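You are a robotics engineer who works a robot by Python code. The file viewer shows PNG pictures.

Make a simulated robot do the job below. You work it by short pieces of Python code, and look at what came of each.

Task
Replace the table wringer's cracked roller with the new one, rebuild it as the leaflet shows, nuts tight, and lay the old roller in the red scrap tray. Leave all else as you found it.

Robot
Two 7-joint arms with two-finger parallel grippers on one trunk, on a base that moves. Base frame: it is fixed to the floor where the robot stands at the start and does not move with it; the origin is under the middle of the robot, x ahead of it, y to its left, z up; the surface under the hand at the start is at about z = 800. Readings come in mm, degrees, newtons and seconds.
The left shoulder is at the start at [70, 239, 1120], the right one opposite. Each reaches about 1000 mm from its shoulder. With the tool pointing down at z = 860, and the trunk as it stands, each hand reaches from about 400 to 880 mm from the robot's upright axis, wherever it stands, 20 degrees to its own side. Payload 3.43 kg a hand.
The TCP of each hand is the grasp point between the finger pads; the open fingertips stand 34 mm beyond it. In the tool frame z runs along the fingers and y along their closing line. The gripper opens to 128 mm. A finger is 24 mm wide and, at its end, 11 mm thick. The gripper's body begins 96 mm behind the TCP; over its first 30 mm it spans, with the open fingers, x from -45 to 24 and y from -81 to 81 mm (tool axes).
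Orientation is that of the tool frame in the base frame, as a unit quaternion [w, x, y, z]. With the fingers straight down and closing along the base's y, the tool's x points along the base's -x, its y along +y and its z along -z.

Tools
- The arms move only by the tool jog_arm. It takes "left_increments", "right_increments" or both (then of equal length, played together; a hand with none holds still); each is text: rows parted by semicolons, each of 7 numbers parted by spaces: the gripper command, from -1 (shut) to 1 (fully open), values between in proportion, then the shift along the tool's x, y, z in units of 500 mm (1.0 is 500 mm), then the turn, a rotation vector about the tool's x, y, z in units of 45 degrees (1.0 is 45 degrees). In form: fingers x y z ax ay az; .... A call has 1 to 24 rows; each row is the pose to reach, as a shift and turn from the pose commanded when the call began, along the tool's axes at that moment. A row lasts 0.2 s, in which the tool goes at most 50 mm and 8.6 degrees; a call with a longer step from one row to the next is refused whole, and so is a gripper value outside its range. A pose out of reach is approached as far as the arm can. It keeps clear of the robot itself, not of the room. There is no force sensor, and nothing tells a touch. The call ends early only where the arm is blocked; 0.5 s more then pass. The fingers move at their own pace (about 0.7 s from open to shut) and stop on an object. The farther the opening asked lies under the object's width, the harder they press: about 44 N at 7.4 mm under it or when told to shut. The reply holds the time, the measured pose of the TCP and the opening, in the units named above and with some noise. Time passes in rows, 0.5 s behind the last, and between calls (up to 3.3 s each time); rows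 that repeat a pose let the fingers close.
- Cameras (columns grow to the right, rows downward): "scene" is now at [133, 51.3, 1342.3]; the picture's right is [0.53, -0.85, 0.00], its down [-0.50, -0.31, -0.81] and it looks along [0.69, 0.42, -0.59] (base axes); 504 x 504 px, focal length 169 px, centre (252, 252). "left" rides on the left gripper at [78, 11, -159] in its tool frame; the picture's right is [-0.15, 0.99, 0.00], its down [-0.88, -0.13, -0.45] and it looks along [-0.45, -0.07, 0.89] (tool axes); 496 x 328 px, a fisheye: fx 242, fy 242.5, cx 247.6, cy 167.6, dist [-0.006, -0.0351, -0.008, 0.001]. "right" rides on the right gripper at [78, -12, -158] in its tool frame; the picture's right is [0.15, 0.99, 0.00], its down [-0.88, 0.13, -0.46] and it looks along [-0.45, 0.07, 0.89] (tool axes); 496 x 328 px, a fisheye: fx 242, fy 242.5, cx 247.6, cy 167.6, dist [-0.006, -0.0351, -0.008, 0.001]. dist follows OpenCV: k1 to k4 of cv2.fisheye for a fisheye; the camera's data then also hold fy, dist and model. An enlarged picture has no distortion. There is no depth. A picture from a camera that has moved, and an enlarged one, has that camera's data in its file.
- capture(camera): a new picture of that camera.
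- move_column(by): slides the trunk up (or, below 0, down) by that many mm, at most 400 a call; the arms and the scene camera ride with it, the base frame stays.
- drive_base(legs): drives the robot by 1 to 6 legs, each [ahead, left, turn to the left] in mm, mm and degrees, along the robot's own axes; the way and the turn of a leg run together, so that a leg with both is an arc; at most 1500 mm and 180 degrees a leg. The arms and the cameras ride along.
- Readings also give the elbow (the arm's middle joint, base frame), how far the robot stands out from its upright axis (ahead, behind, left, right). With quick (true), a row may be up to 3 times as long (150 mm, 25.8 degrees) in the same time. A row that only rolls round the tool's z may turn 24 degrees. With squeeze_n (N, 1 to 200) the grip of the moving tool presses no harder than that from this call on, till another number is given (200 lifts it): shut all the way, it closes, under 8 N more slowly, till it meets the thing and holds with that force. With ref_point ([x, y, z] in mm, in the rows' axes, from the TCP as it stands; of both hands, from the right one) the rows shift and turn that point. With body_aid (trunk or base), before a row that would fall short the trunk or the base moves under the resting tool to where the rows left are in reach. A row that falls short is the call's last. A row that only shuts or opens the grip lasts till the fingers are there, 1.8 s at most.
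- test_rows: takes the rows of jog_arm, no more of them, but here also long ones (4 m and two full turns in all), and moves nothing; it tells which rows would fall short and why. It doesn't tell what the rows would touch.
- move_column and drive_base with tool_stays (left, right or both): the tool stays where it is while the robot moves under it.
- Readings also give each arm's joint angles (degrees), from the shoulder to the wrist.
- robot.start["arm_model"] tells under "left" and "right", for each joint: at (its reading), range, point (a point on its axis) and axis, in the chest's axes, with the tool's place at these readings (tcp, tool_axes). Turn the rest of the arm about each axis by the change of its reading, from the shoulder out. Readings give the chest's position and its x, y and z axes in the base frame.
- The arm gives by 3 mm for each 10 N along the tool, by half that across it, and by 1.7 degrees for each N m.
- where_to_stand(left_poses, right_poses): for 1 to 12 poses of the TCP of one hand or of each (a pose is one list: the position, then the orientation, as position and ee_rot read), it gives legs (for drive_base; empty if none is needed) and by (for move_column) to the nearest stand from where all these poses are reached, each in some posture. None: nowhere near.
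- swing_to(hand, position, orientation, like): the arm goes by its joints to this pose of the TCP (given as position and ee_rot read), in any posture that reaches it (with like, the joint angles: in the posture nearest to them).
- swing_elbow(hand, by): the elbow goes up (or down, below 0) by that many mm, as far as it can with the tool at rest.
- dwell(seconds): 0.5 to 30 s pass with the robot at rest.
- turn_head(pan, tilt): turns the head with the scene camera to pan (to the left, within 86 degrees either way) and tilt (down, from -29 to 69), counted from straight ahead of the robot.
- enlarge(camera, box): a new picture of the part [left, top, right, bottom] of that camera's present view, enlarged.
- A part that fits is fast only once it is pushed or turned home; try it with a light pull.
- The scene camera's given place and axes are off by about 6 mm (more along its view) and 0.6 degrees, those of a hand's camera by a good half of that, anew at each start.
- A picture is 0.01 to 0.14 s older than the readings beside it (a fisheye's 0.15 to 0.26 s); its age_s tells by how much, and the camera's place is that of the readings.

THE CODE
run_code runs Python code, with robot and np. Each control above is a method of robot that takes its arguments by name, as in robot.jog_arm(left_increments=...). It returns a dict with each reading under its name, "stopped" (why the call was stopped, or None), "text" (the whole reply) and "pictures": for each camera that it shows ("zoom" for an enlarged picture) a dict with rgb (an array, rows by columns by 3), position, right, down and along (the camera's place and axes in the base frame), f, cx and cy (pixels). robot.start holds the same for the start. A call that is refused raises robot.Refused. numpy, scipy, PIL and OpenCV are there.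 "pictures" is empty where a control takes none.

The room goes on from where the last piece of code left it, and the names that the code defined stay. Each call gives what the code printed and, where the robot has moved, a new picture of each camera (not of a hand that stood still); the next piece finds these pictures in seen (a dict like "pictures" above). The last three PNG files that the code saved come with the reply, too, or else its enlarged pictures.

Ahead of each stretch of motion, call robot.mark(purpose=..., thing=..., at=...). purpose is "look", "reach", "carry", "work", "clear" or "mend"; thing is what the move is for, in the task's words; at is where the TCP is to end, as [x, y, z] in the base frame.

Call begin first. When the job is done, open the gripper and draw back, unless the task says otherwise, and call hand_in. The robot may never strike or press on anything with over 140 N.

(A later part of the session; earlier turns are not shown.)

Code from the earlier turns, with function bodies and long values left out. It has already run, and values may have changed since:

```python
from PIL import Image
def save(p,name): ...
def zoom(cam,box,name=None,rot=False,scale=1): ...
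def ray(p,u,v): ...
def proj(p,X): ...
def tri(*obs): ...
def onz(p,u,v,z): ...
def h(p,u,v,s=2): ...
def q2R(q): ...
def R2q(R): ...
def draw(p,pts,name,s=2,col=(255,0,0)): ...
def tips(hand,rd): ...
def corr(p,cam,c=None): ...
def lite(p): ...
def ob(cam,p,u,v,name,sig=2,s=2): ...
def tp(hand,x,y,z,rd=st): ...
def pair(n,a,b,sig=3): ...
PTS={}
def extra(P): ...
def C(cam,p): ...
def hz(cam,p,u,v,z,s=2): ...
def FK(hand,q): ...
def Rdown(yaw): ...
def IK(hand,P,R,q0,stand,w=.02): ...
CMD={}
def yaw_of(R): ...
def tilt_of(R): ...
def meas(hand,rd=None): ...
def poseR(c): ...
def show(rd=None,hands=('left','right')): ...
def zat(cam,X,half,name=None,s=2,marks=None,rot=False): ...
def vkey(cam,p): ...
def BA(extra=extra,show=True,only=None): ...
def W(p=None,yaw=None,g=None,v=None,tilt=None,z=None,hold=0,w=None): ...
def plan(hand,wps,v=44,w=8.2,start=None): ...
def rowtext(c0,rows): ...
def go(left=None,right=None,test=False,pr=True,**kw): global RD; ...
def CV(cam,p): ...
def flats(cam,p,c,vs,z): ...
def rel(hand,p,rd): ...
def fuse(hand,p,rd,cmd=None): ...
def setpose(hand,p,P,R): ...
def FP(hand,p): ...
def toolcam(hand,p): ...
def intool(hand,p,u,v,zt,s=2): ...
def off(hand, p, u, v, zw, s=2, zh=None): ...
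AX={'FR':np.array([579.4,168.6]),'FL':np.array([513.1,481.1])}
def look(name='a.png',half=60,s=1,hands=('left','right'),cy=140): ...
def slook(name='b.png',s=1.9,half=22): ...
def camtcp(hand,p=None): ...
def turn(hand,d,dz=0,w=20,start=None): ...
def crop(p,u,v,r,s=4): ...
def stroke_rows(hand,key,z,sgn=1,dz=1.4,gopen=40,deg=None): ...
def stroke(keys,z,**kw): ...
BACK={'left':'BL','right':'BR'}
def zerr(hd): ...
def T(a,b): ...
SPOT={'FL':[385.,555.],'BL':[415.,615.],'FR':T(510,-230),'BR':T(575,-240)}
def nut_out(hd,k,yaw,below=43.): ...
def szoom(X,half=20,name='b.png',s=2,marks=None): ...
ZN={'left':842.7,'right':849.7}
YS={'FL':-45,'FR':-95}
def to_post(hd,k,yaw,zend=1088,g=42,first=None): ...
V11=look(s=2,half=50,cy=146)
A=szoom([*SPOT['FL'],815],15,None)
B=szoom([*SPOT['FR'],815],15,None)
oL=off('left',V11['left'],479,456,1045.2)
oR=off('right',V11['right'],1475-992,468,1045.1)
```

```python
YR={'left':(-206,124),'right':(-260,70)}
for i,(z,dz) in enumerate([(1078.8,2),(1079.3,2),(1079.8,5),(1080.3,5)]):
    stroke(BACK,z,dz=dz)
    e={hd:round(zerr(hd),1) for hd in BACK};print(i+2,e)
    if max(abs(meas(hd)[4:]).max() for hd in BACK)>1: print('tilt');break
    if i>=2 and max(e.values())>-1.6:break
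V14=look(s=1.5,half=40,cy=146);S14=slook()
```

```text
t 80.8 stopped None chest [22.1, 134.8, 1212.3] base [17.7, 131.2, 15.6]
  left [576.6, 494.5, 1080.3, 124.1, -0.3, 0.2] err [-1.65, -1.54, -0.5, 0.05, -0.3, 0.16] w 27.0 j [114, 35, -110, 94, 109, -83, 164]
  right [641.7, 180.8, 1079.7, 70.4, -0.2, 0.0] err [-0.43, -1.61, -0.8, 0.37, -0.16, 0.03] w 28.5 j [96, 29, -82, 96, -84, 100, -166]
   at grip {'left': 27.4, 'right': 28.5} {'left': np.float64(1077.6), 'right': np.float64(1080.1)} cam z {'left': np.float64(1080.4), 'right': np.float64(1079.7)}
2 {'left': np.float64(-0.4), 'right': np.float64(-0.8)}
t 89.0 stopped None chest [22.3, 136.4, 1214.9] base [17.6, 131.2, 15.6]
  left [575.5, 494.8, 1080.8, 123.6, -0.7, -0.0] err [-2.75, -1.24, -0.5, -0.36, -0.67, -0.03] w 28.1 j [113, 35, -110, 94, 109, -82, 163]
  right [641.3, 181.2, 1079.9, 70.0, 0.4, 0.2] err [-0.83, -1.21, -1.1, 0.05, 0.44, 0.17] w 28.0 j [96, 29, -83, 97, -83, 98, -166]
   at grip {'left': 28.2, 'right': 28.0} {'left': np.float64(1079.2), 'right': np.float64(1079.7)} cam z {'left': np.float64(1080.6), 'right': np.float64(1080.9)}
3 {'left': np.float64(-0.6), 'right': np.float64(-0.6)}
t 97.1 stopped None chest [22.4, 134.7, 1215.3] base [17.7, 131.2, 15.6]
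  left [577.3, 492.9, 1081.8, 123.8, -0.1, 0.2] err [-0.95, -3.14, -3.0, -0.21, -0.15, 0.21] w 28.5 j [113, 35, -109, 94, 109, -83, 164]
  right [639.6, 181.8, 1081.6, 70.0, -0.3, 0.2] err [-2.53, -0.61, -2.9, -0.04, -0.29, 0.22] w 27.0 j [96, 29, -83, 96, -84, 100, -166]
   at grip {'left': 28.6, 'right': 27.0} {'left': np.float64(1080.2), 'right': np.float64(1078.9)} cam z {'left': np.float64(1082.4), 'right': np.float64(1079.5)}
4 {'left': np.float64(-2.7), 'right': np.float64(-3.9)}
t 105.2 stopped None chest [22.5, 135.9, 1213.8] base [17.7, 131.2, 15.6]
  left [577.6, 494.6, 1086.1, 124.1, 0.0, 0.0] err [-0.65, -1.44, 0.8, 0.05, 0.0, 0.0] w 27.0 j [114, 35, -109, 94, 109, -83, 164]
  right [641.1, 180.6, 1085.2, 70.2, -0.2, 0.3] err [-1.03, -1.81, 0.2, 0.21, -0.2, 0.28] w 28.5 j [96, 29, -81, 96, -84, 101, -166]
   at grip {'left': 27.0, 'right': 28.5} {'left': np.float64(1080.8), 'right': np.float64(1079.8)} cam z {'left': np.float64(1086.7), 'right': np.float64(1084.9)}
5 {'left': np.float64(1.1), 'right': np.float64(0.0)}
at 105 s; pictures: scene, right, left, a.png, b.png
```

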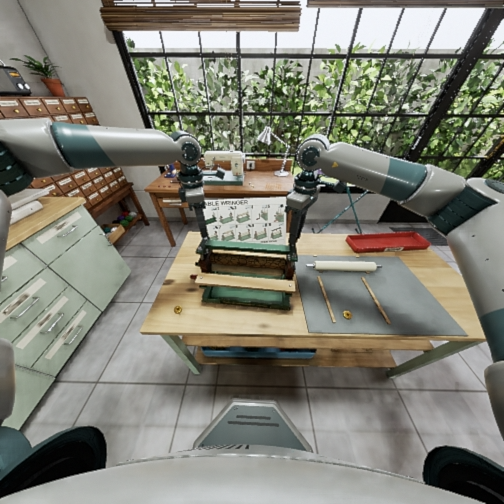

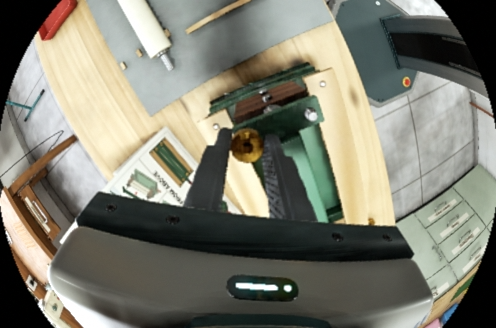

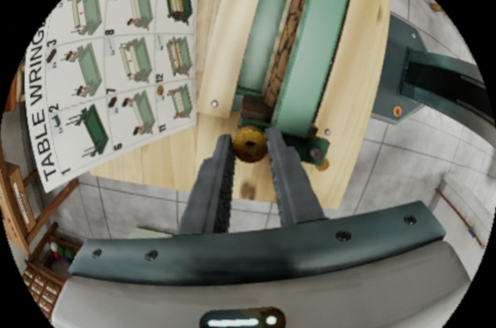

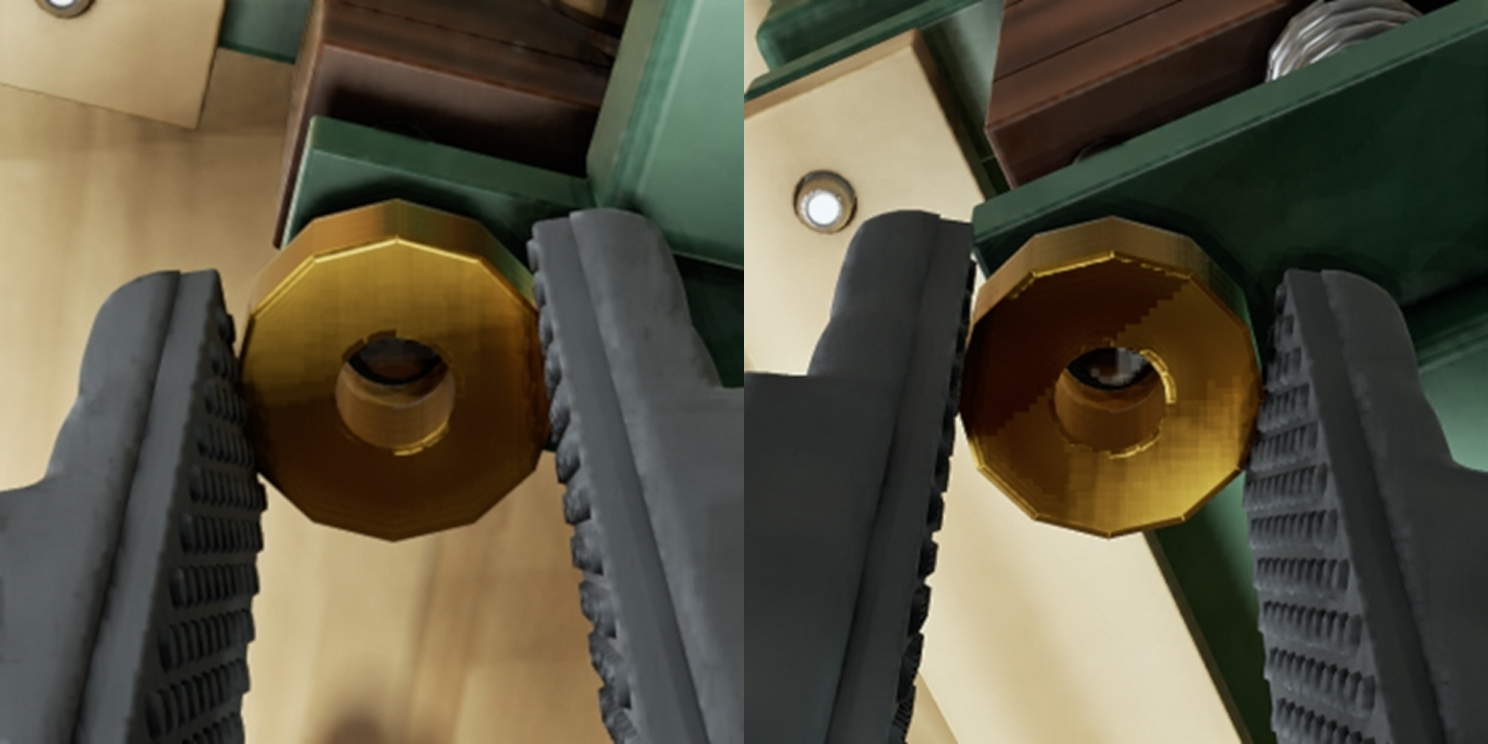

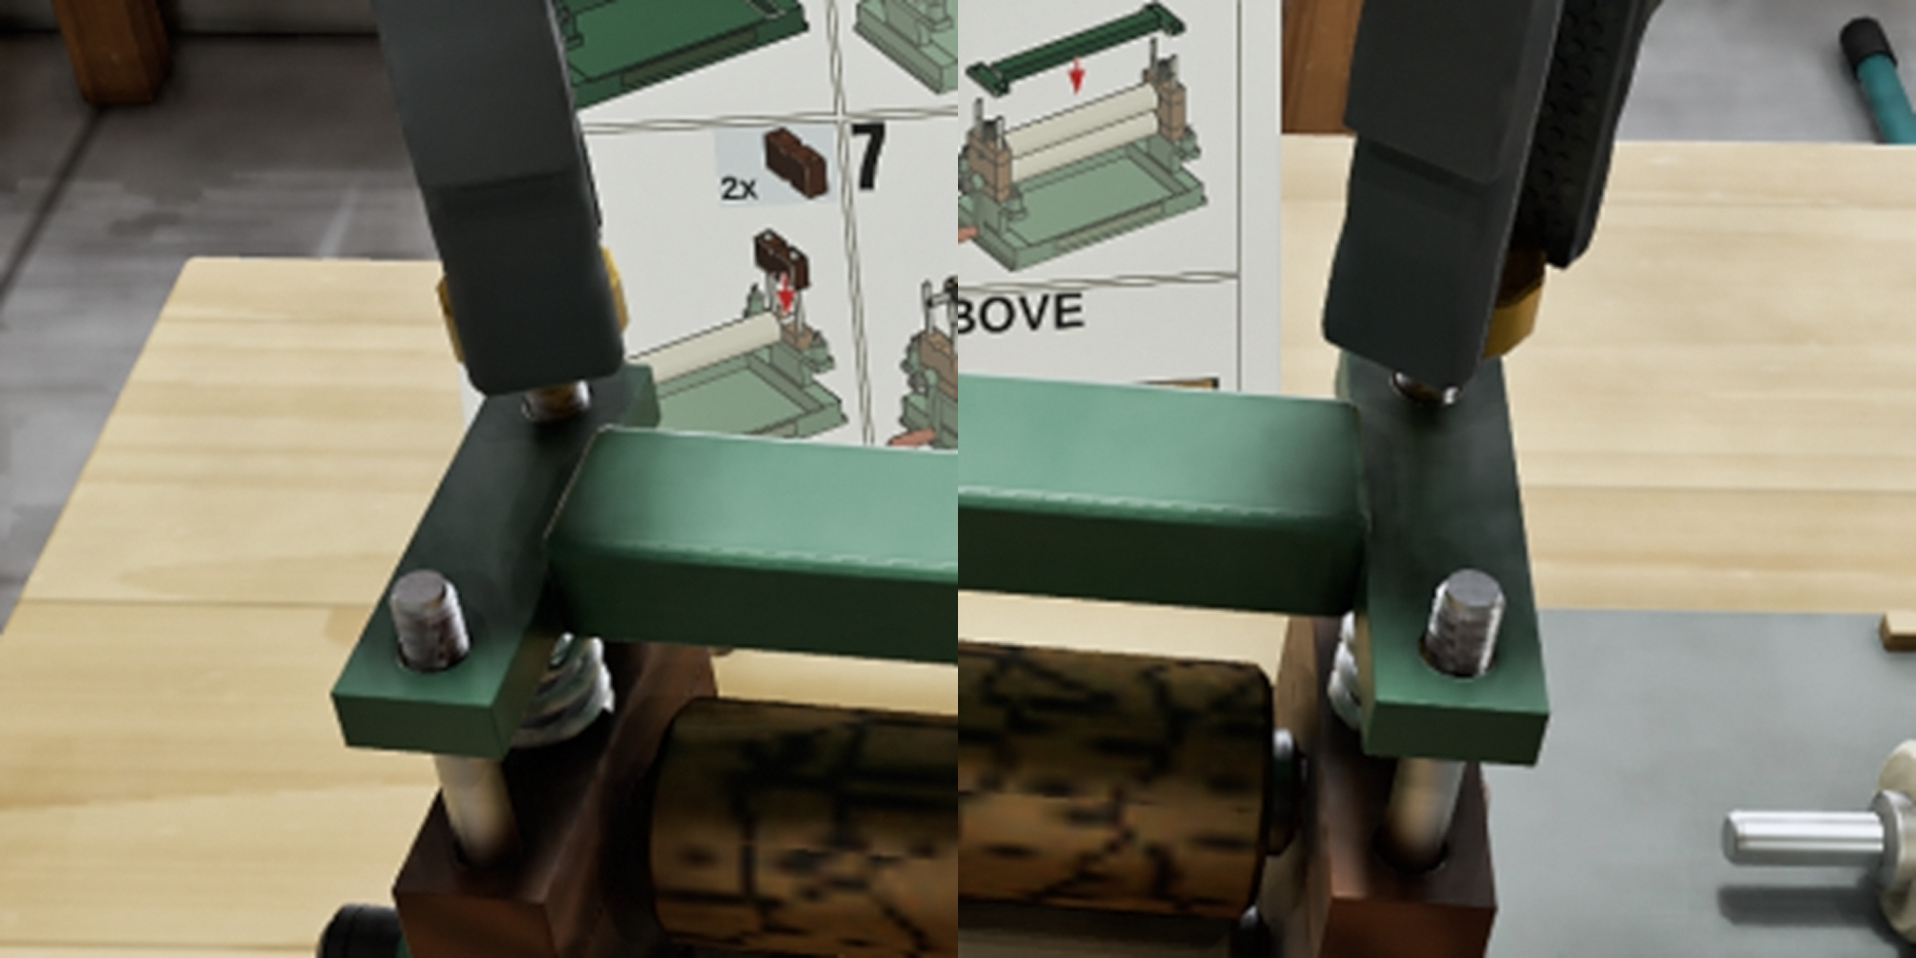

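```python
robot.mark(purpose='carry',thing='back nuts',at=[*SPOT['BR'],850])
def nut_out(hd,k,yaw,z):
    y0=CMD[hd][3]
    return plan(hd,[W(z=1110,v=16),W([*(np.array(SPOT[k])*.8+AX[k]*.2),1100],yaw=y0*.55+yaw*.45),W([*SPOT[k],1040],yaw=y0*.35+yaw*.65),W(z=z+35,yaw=yaw),W(z=z+8,v=22),W(z=z,v=6)],w=17)
YS['BL']=-45;YS['BR']=-85
go(left=nut_out('left','BL',YS['BL'],843.0),right=nut_out('right','BR',YS['BR'],850.2),quick=True)
print(zerr('left'),zerr('right'))
V15=look(s=1.5,half=50,cy=146);S15=slook()
```

```text
t 109.2 stopped None chest [20.0, 133.2, 1218.0] base [17.6, 131.3, 15.6]
  left [413.9, 612.9, 844.4, -45.2, 0.1, 0.1] err [-1.1, -2.1, 1.4, -0.18, 0.15, 0.06] w 27.0 j [89, 61, -111, 115, 80, -70, -5]
  right [618.1, -61.0, 850.5, -85.1, -0.2, -0.0] err [-2.26, -2.85, 0.3, -0.06, -0.16, -0.01] w 28.5 j [78, 60, -95, 113, -102, 78, -25]
1.8200364775688058 0.8193970648649156
at 109 s; pictures: scene, right, left, a.png, b.png
```

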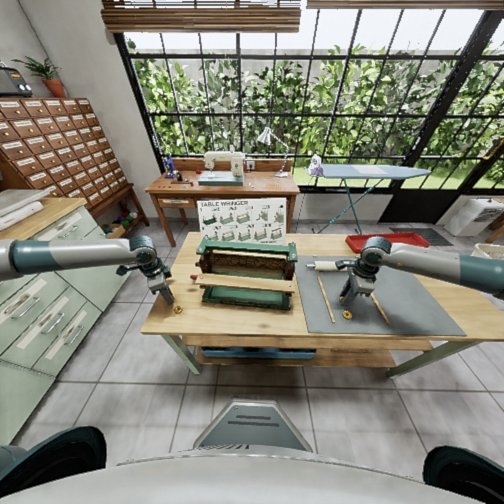

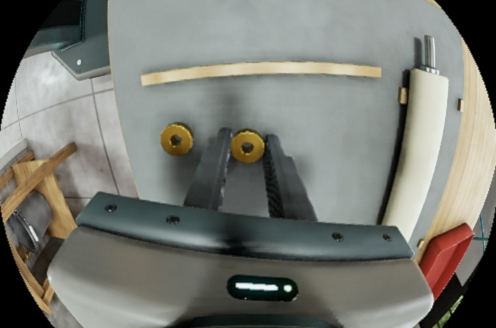

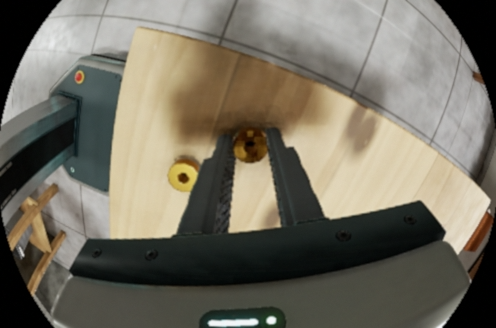

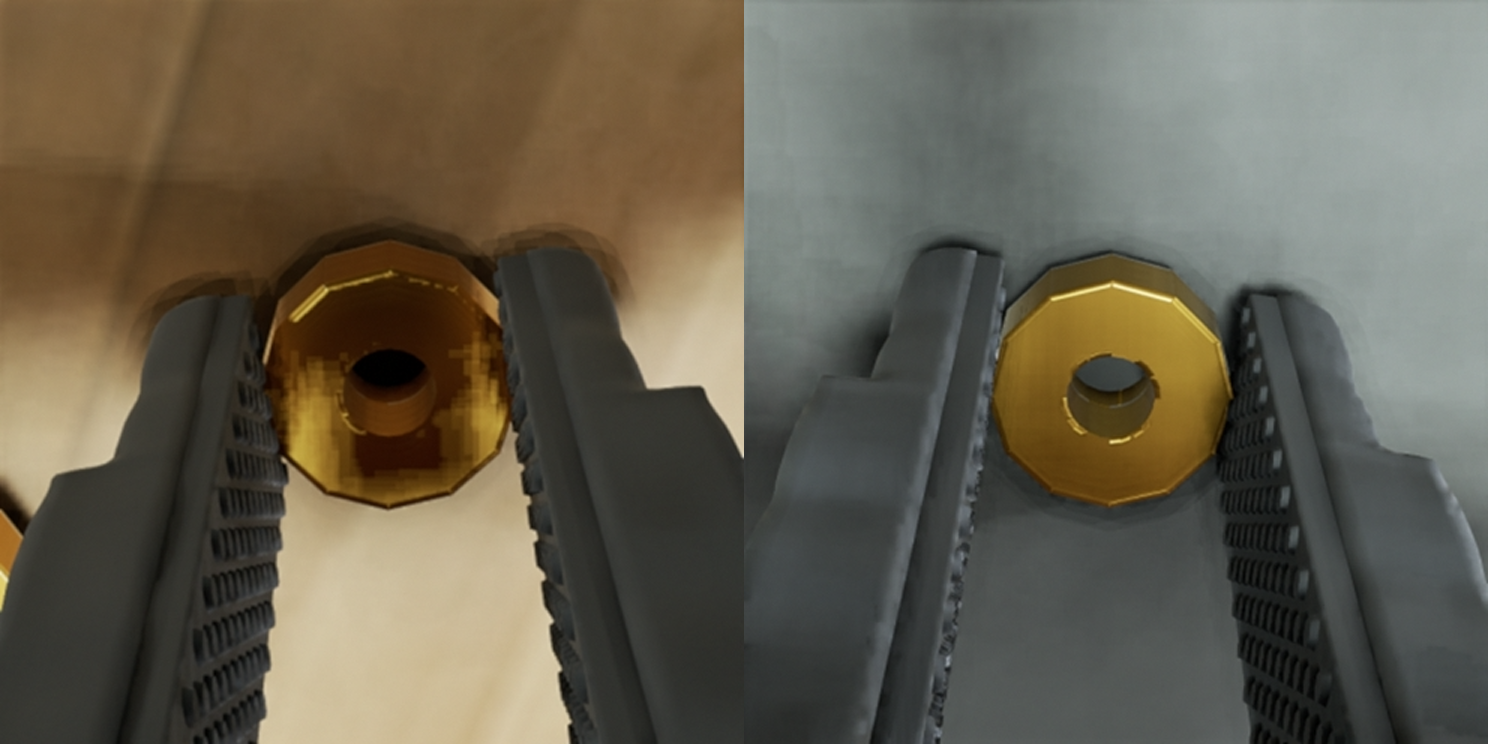

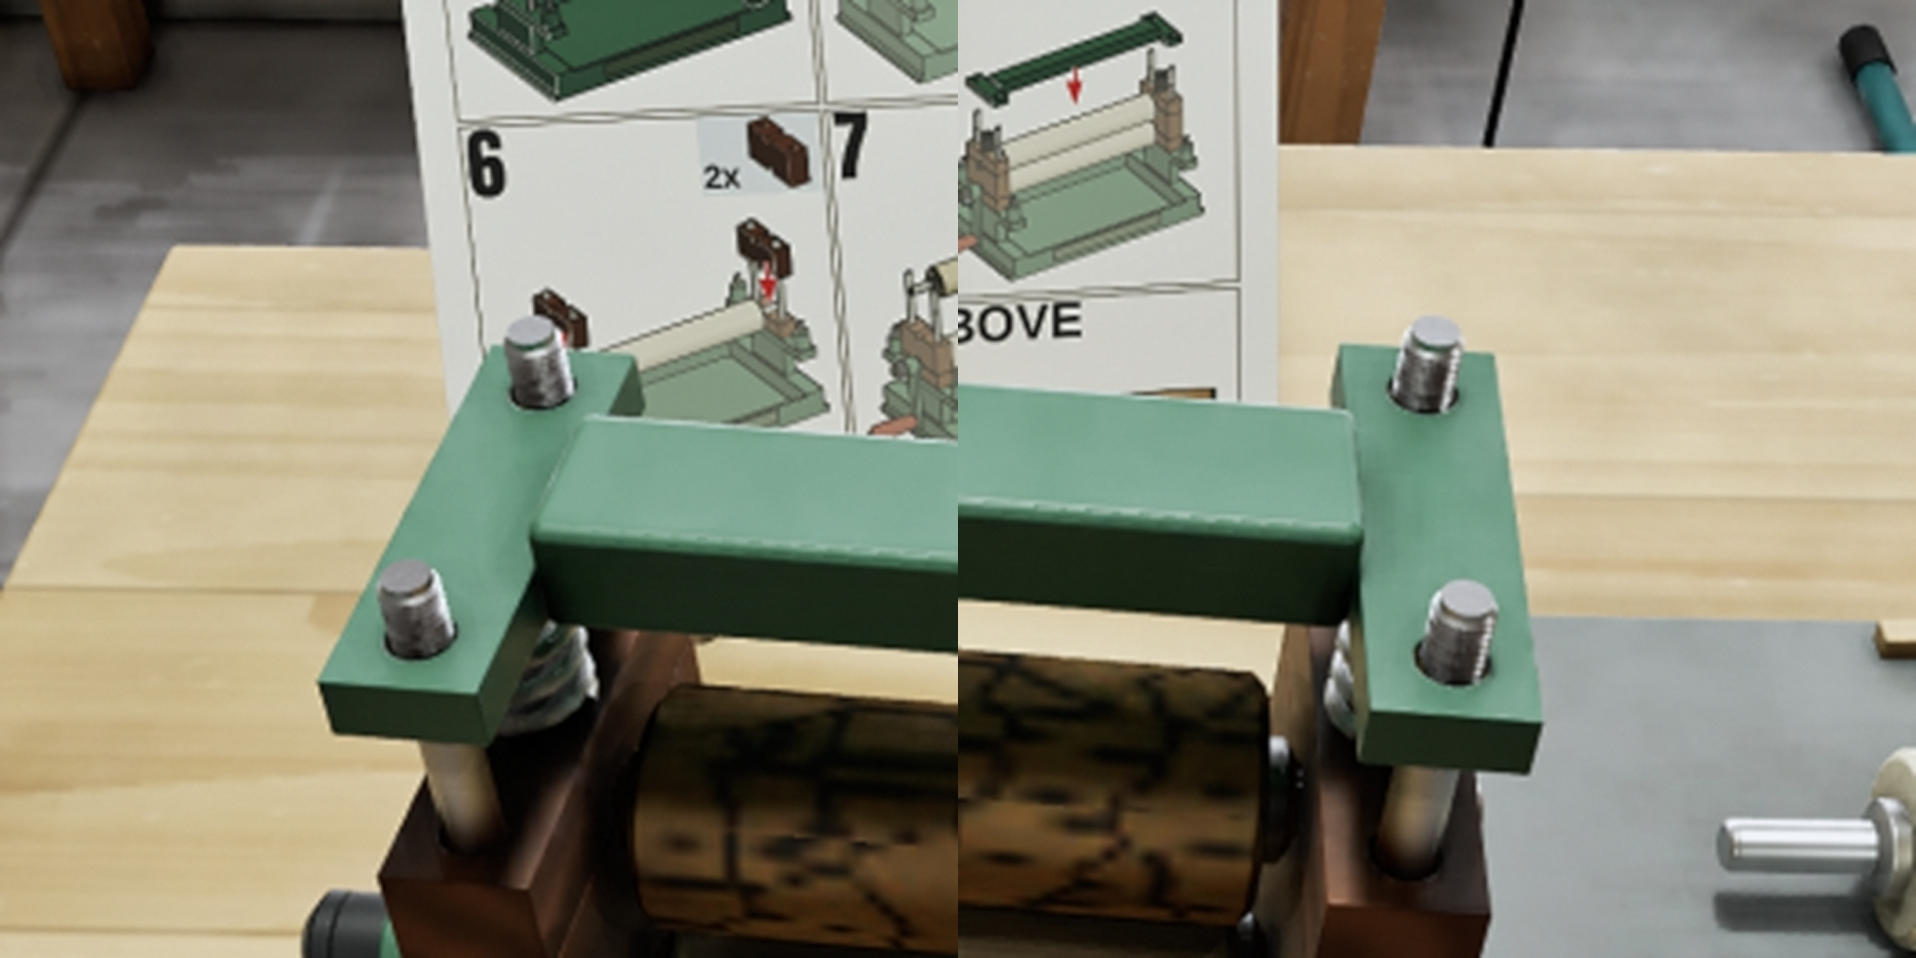

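```python
HD=11.6;YW=HD-90;U=np.array([np.cos(np.radians(HD)),np.sin(np.radians(HD))]);Vv=np.array([-U[1],U[0]])
CEN=np.mean([PTS['nut'+k][:2] for k in('FL','BL','FR','BR')],0);print(CEN)
def WP(u,v): return CEN+u*U+v*Vv
robot.mark(purpose='reach',thing='bridge',at=[*CEN,1090])
p0=CMD['right'][:2].copy()
rr=plan('right',[W(z=850.8,g=42,hold=1),W(z=890),W([*p0,1040],g=52),W([*(p0*.8+CEN*.2),1110],yaw=YW),W([*(CEN+[1,1]),1110]),W(z=1088,v=22)])
ll=plan('left',[W(z=844,g=42,hold=1),W(z=890),W([*WP(-40,285),1110],yaw=YW,g=112)],v=30)
go(left=ll,right=rr)
V16=zoom('right',[188,86,308,206],'a.png',False,2);S16=slook()
```

```text
[577.3  331.43]
t 114.0 stopped None chest [22.5, 134.8, 1216.3] base [17.6, 131.2, 15.6]
  left [479.5, 603.0, 1109.2, -78.3, -0.3, -0.0] err [-1.31, 0.43, -0.8, 0.1, -0.32, -0.03] w 112.2 j [113, 54, -101, 105, 105, -94, -43]
  right [578.5, 329.0, 1090.1, -78.6, -0.0, 0.2] err [0.2, -3.43, 2.1, -0.15, -0.02, 0.16] w 51.7 j [100, 10, -86, 88, -81, 96, -7]
at 114 s; pictures: scene, right, left, a.png, b.png
```

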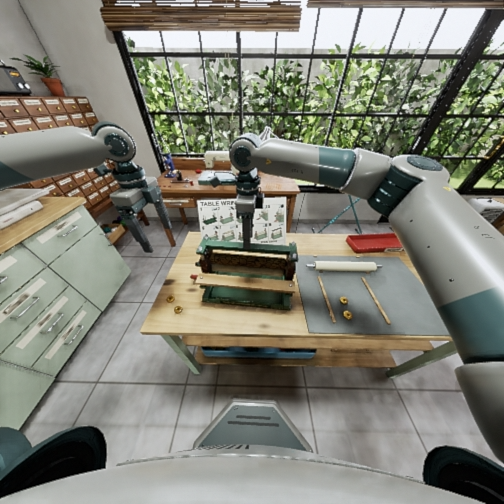

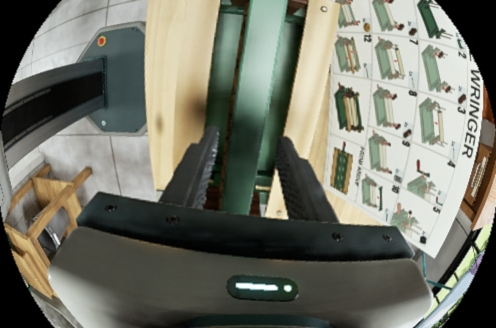

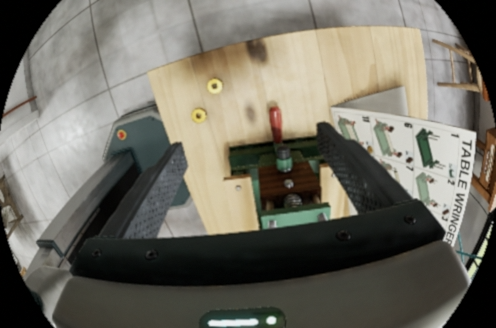

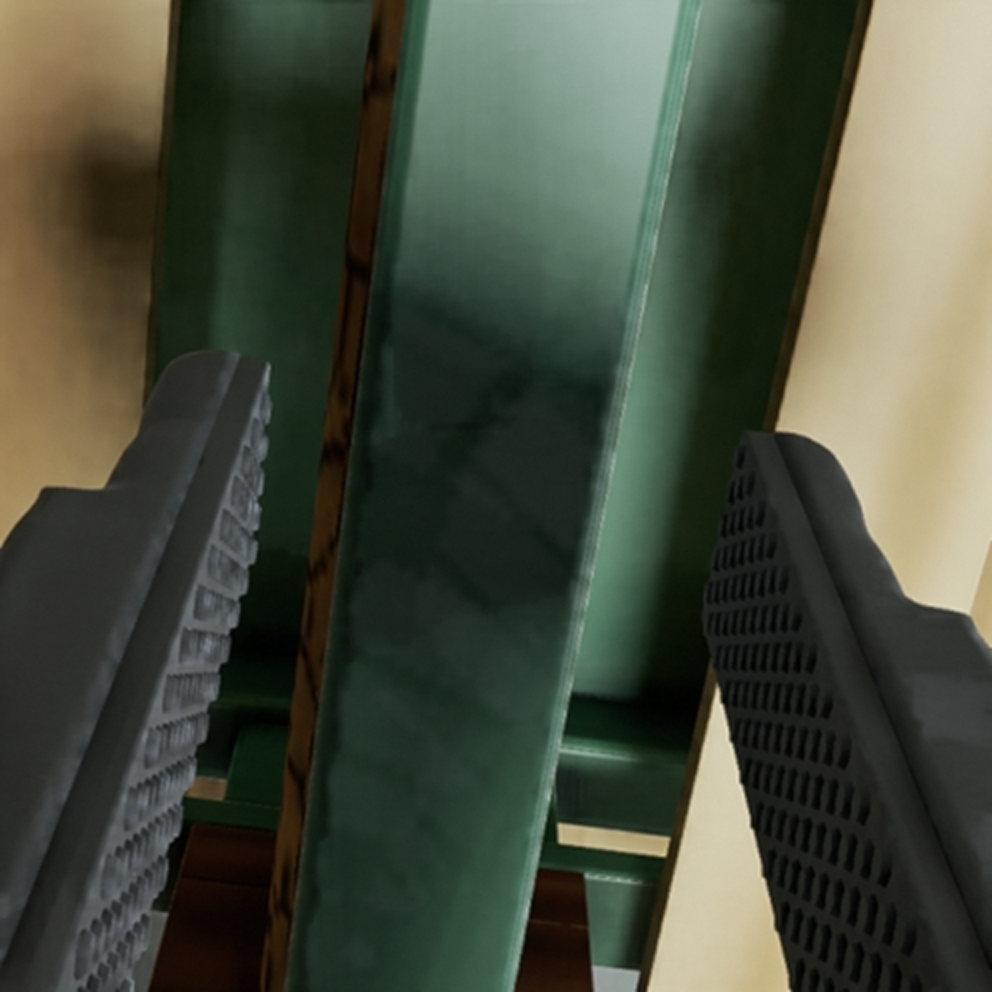

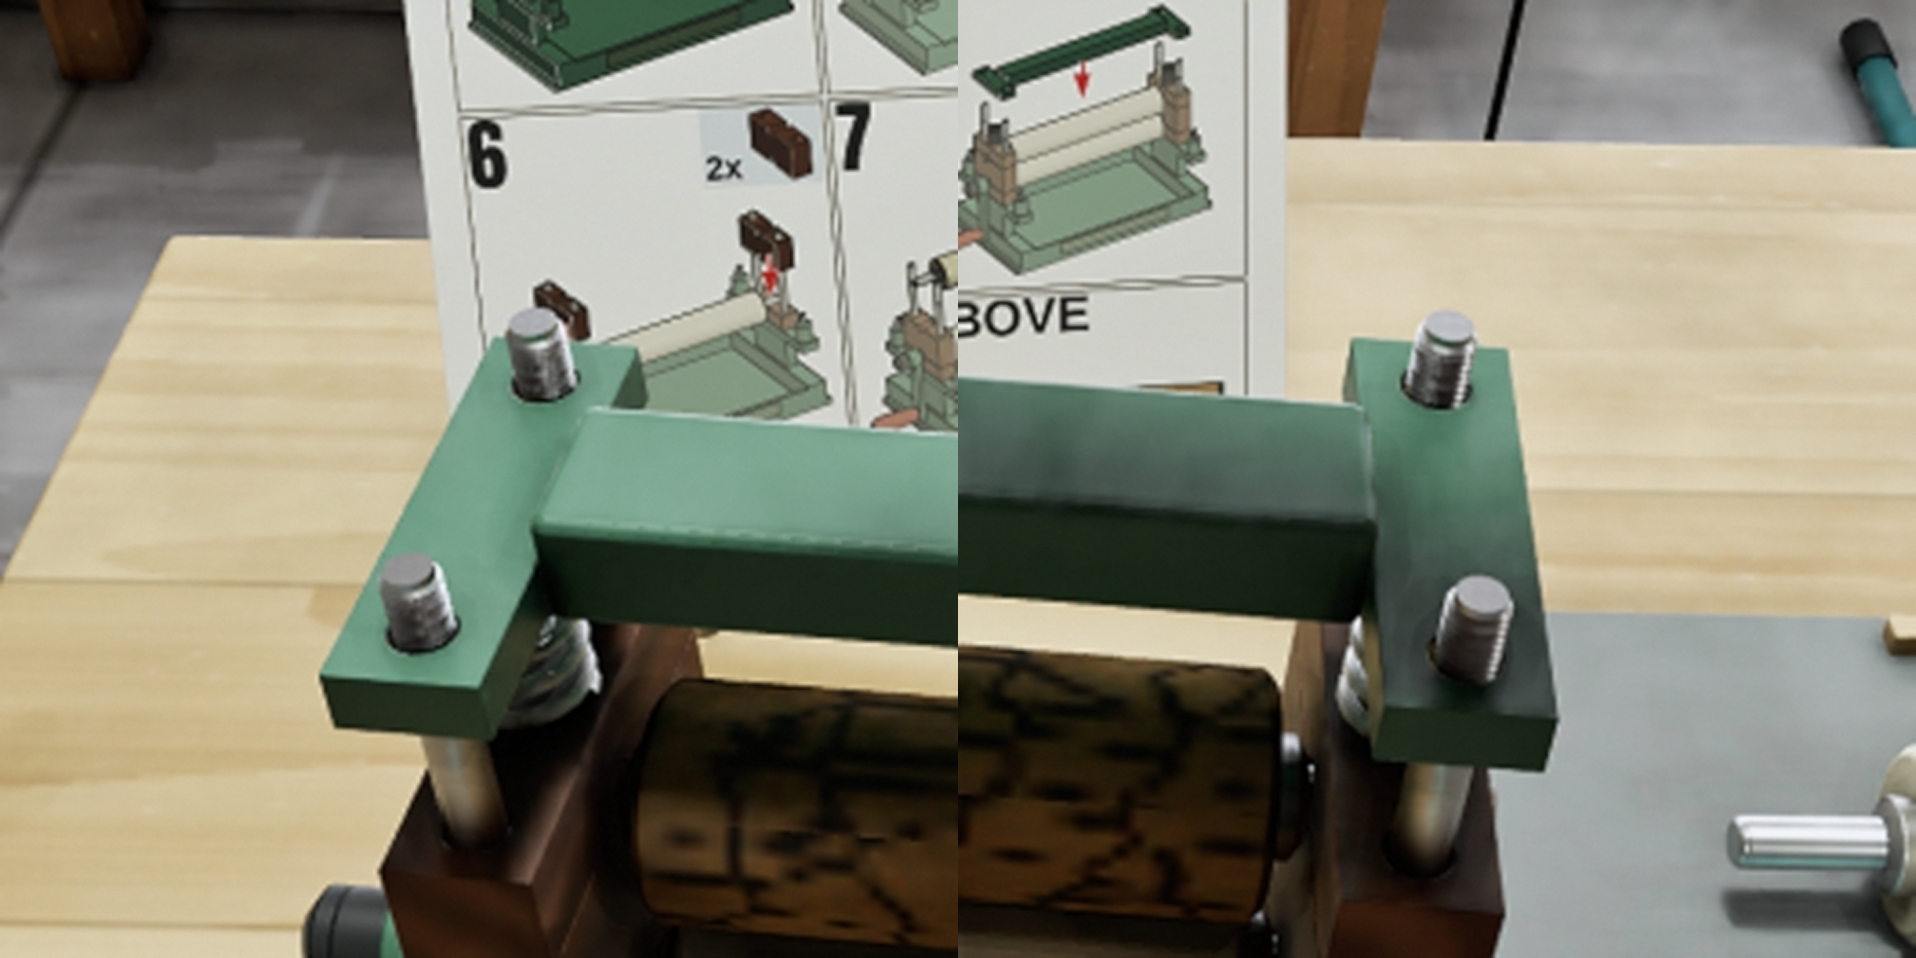

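```python
print(camtcp('right'),meas('right'))
for a,b in[((403,0),(701,0)),((346,500),(600,500)),((286,990),(514,990))]:
    A=intool('right',V16,*a,51);B=intool('right',V16,*b,51);print(A,B,(A+B)/2,B[1]-A[1])
p=zoom('right',[300,0,350,50],'a.png',False,2);V16b=p
print(proj(C('right',p),PTS['pinBL'])*2)
L16=zoom('left',[225,150,345,240],'b.png',False,2)
```

```text
[ 578.17  330.35 1089.68] [ 578.5   329.   1090.1   -78.55   -0.02    0.16]
[ 48.82 -17.39  51.  ] [53.66 14.58 51.  ] [51.24 -1.4  51.  ] 31.96996441989888
[ -9.74 -16.82  51.  ] [-5.12 13.93 51.  ] [-7.43 -1.45 51.  ] 30.753057034289498
[-83.93 -16.68  51.  ] [-79.23  14.9   51.  ] [-81.58  -0.89  51.  ] 31.585499642730774
[475.76 277.66]
at 114 s; pictures: a.png, b.png
```

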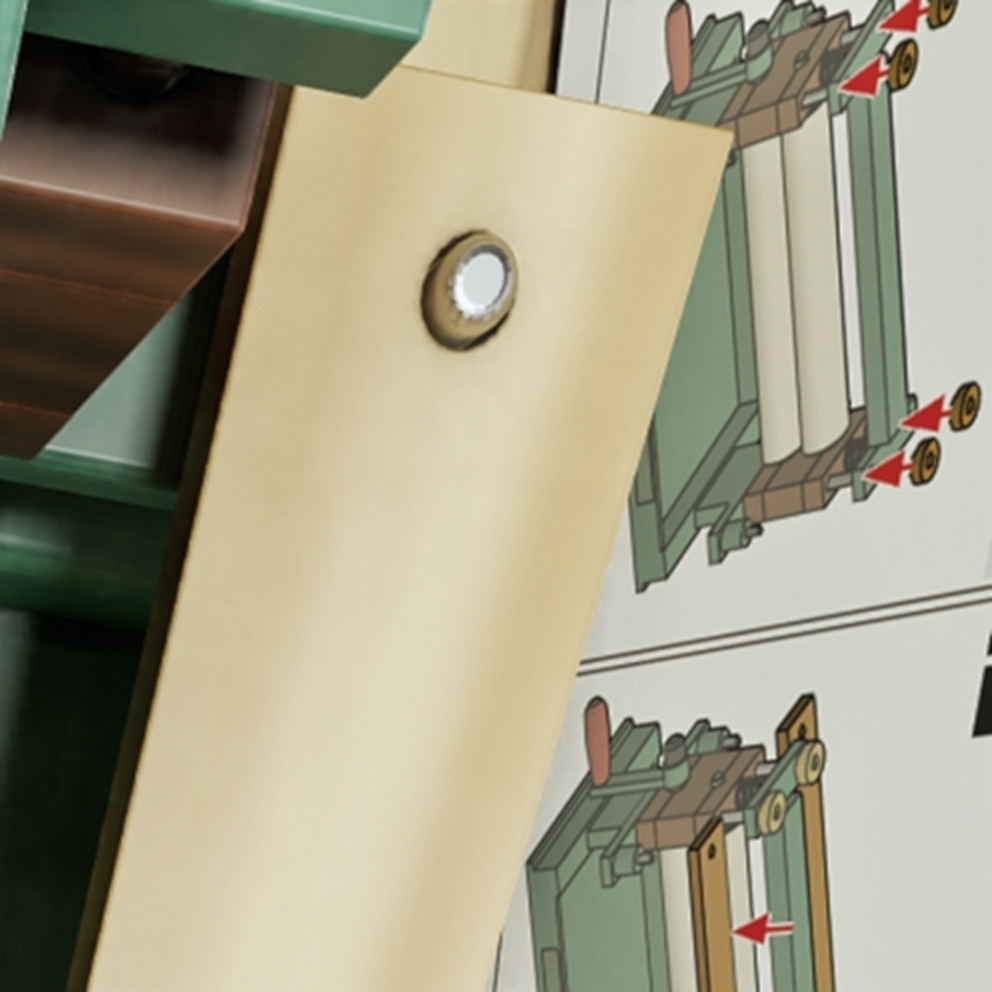

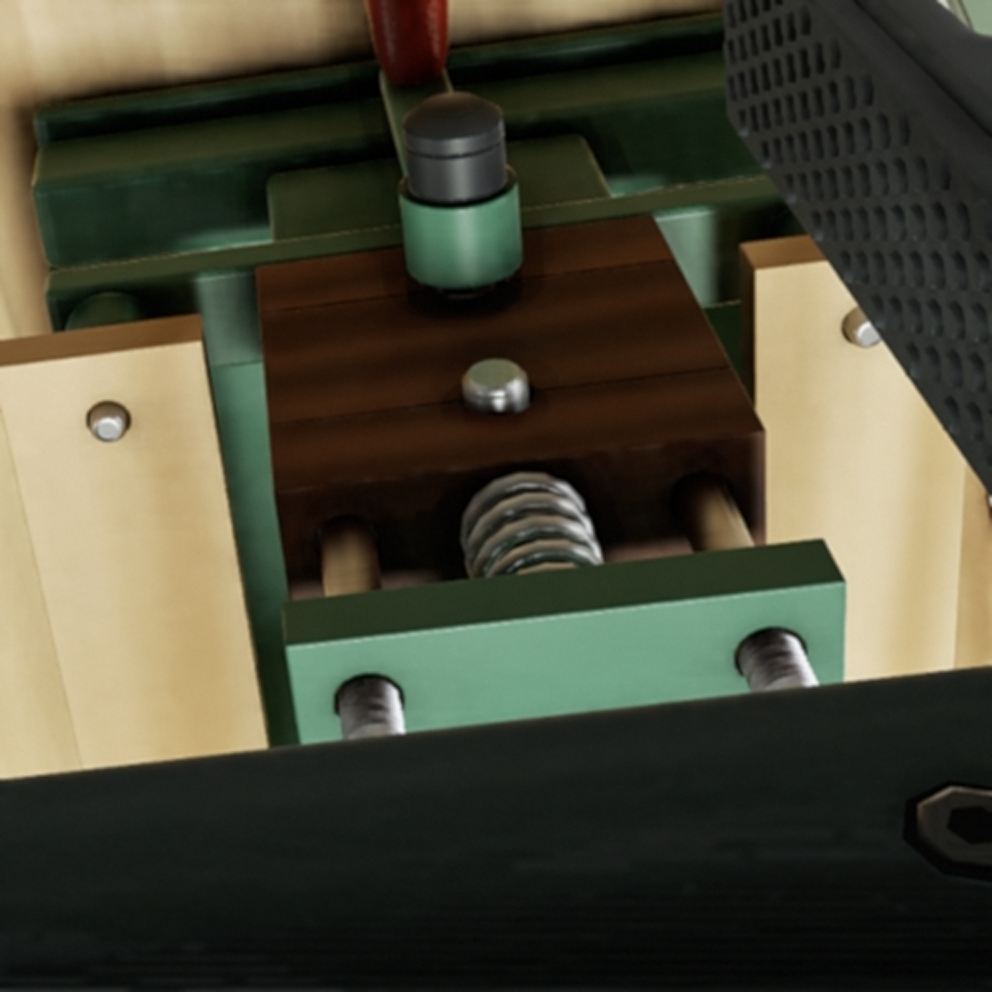

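```python
BRG=CMD['right'][:2]-1.3*U+1.4*Vv;print(BRG)
go(right=plan('right',[W([*BRG,1056.5],hold=1),W(g=0)],v=16))
print(camtcp('right'));GB0=(meas('right'),camtcp('right'))
V17=zoom('right',[200,0,330,130],'a.png',False,2);S17=slook()
```

```text
[576.74 333.54]
t 115.5 stopped None chest [22.6, 135.0, 1216.3] base [17.6, 131.2, 15.6]
  right [577.1, 334.2, 1056.2, -78.6, -0.1, 0.1] err [0.36, 0.66, -0.3, -0.15, -0.09, 0.07] w 31.6 j [97, 10, -88, 89, -83, 93, -7]
[ 576.91  332.15 1056.13]
at 116 s; pictures: scene, right, a.png, b.png
```

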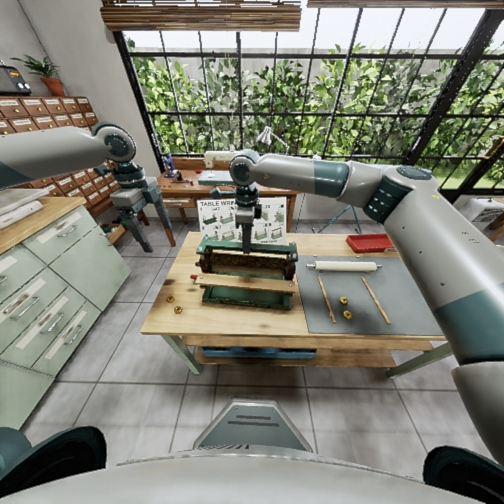

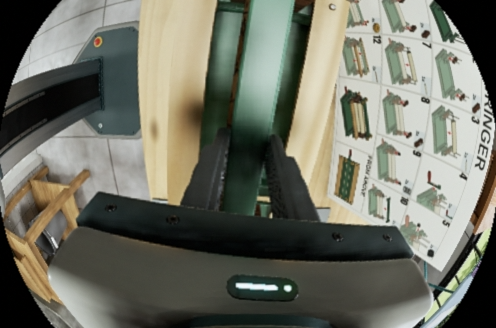

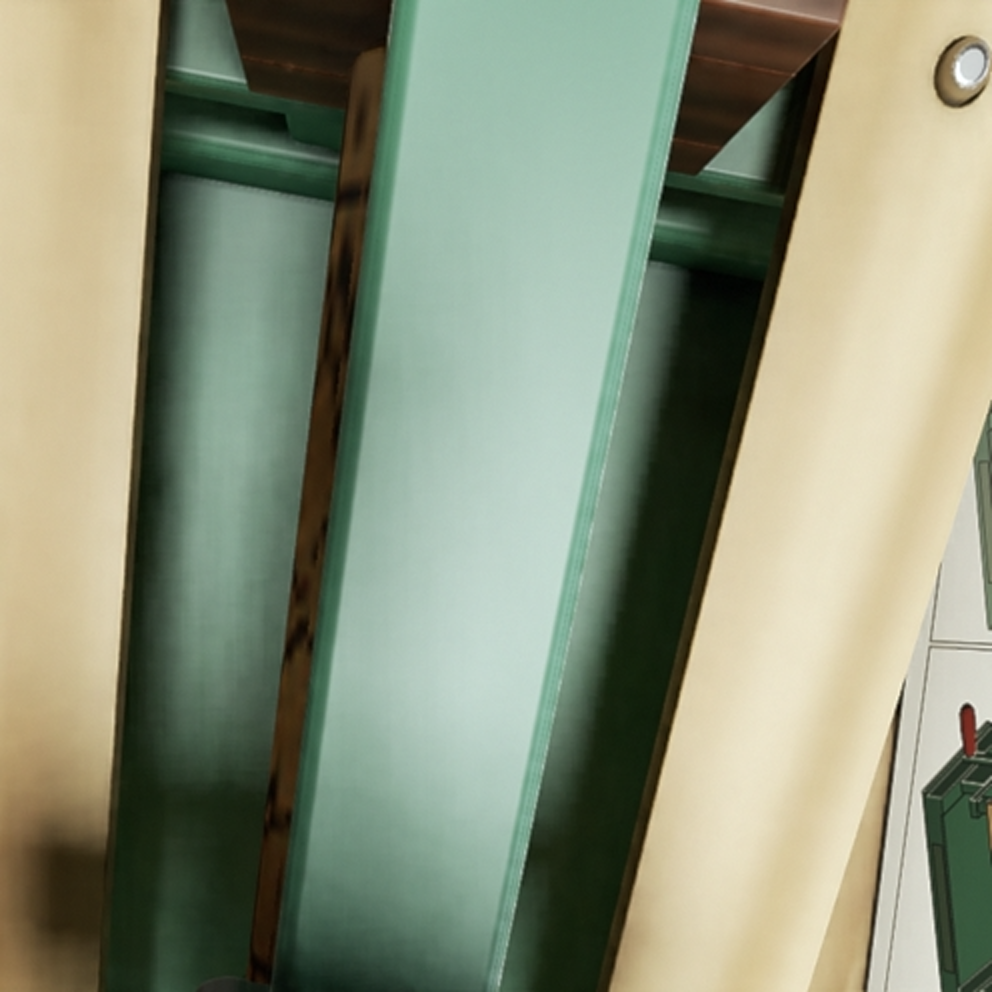

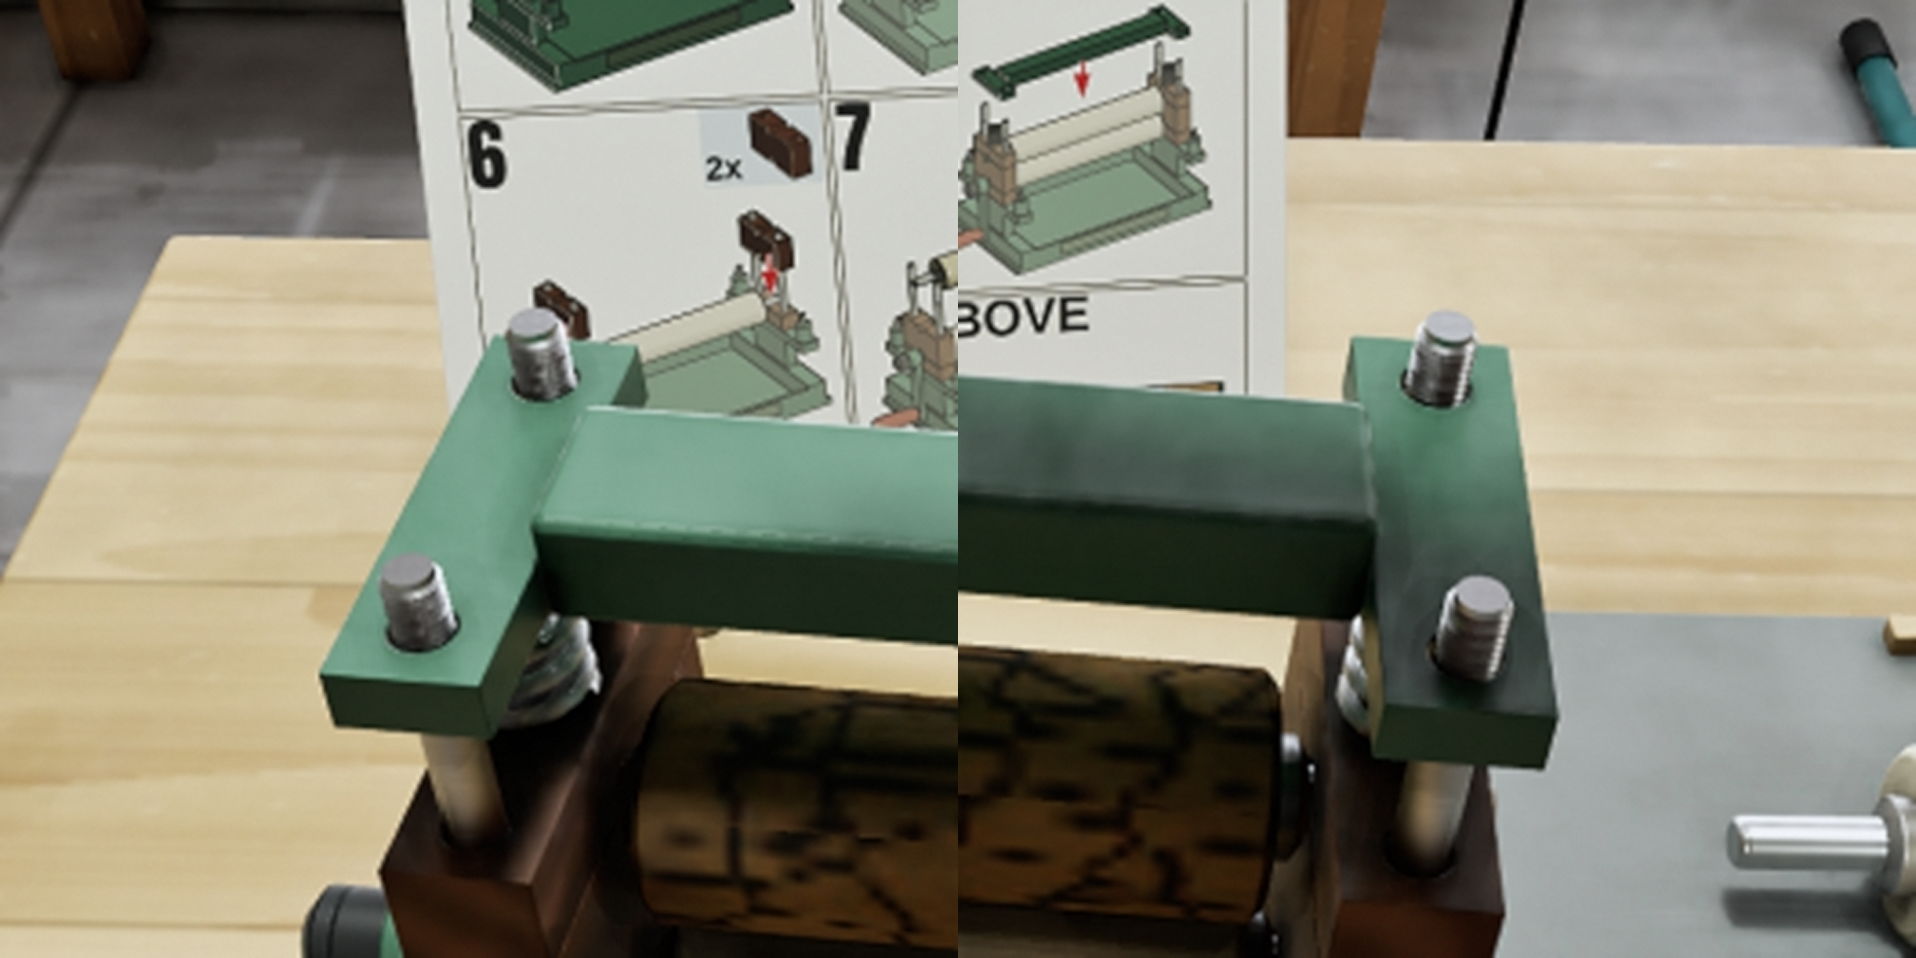

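```python
robot.mark(purpose='carry',thing='bridge',at=[*T(660,-276),849])
go(right=plan('right',[W(z=1088.5)],v=6))
print(camtcp('right'));GB1=(meas('right'),camtcp('right'))
V18=zoom('right',[200,0,330,130]);S18=slook();L18=zoom('left',[225,150,345,240],'a.png',False,2)
```

```text
t 117.5 stopped None chest [21.8, 136.6, 1216.2] base [17.6, 131.2, 15.6]
  right [577.2, 331.7, 1089.8, -78.6, -0.1, 0.2] err [0.46, -1.84, 1.3, -0.15, -0.1, 0.23] w 31.7 j [100, 10, -86, 88, -81, 96, -7]
[ 576.73  333.18 1089.84]
at 117 s; pictures: scene, right, b.png, a.png
```

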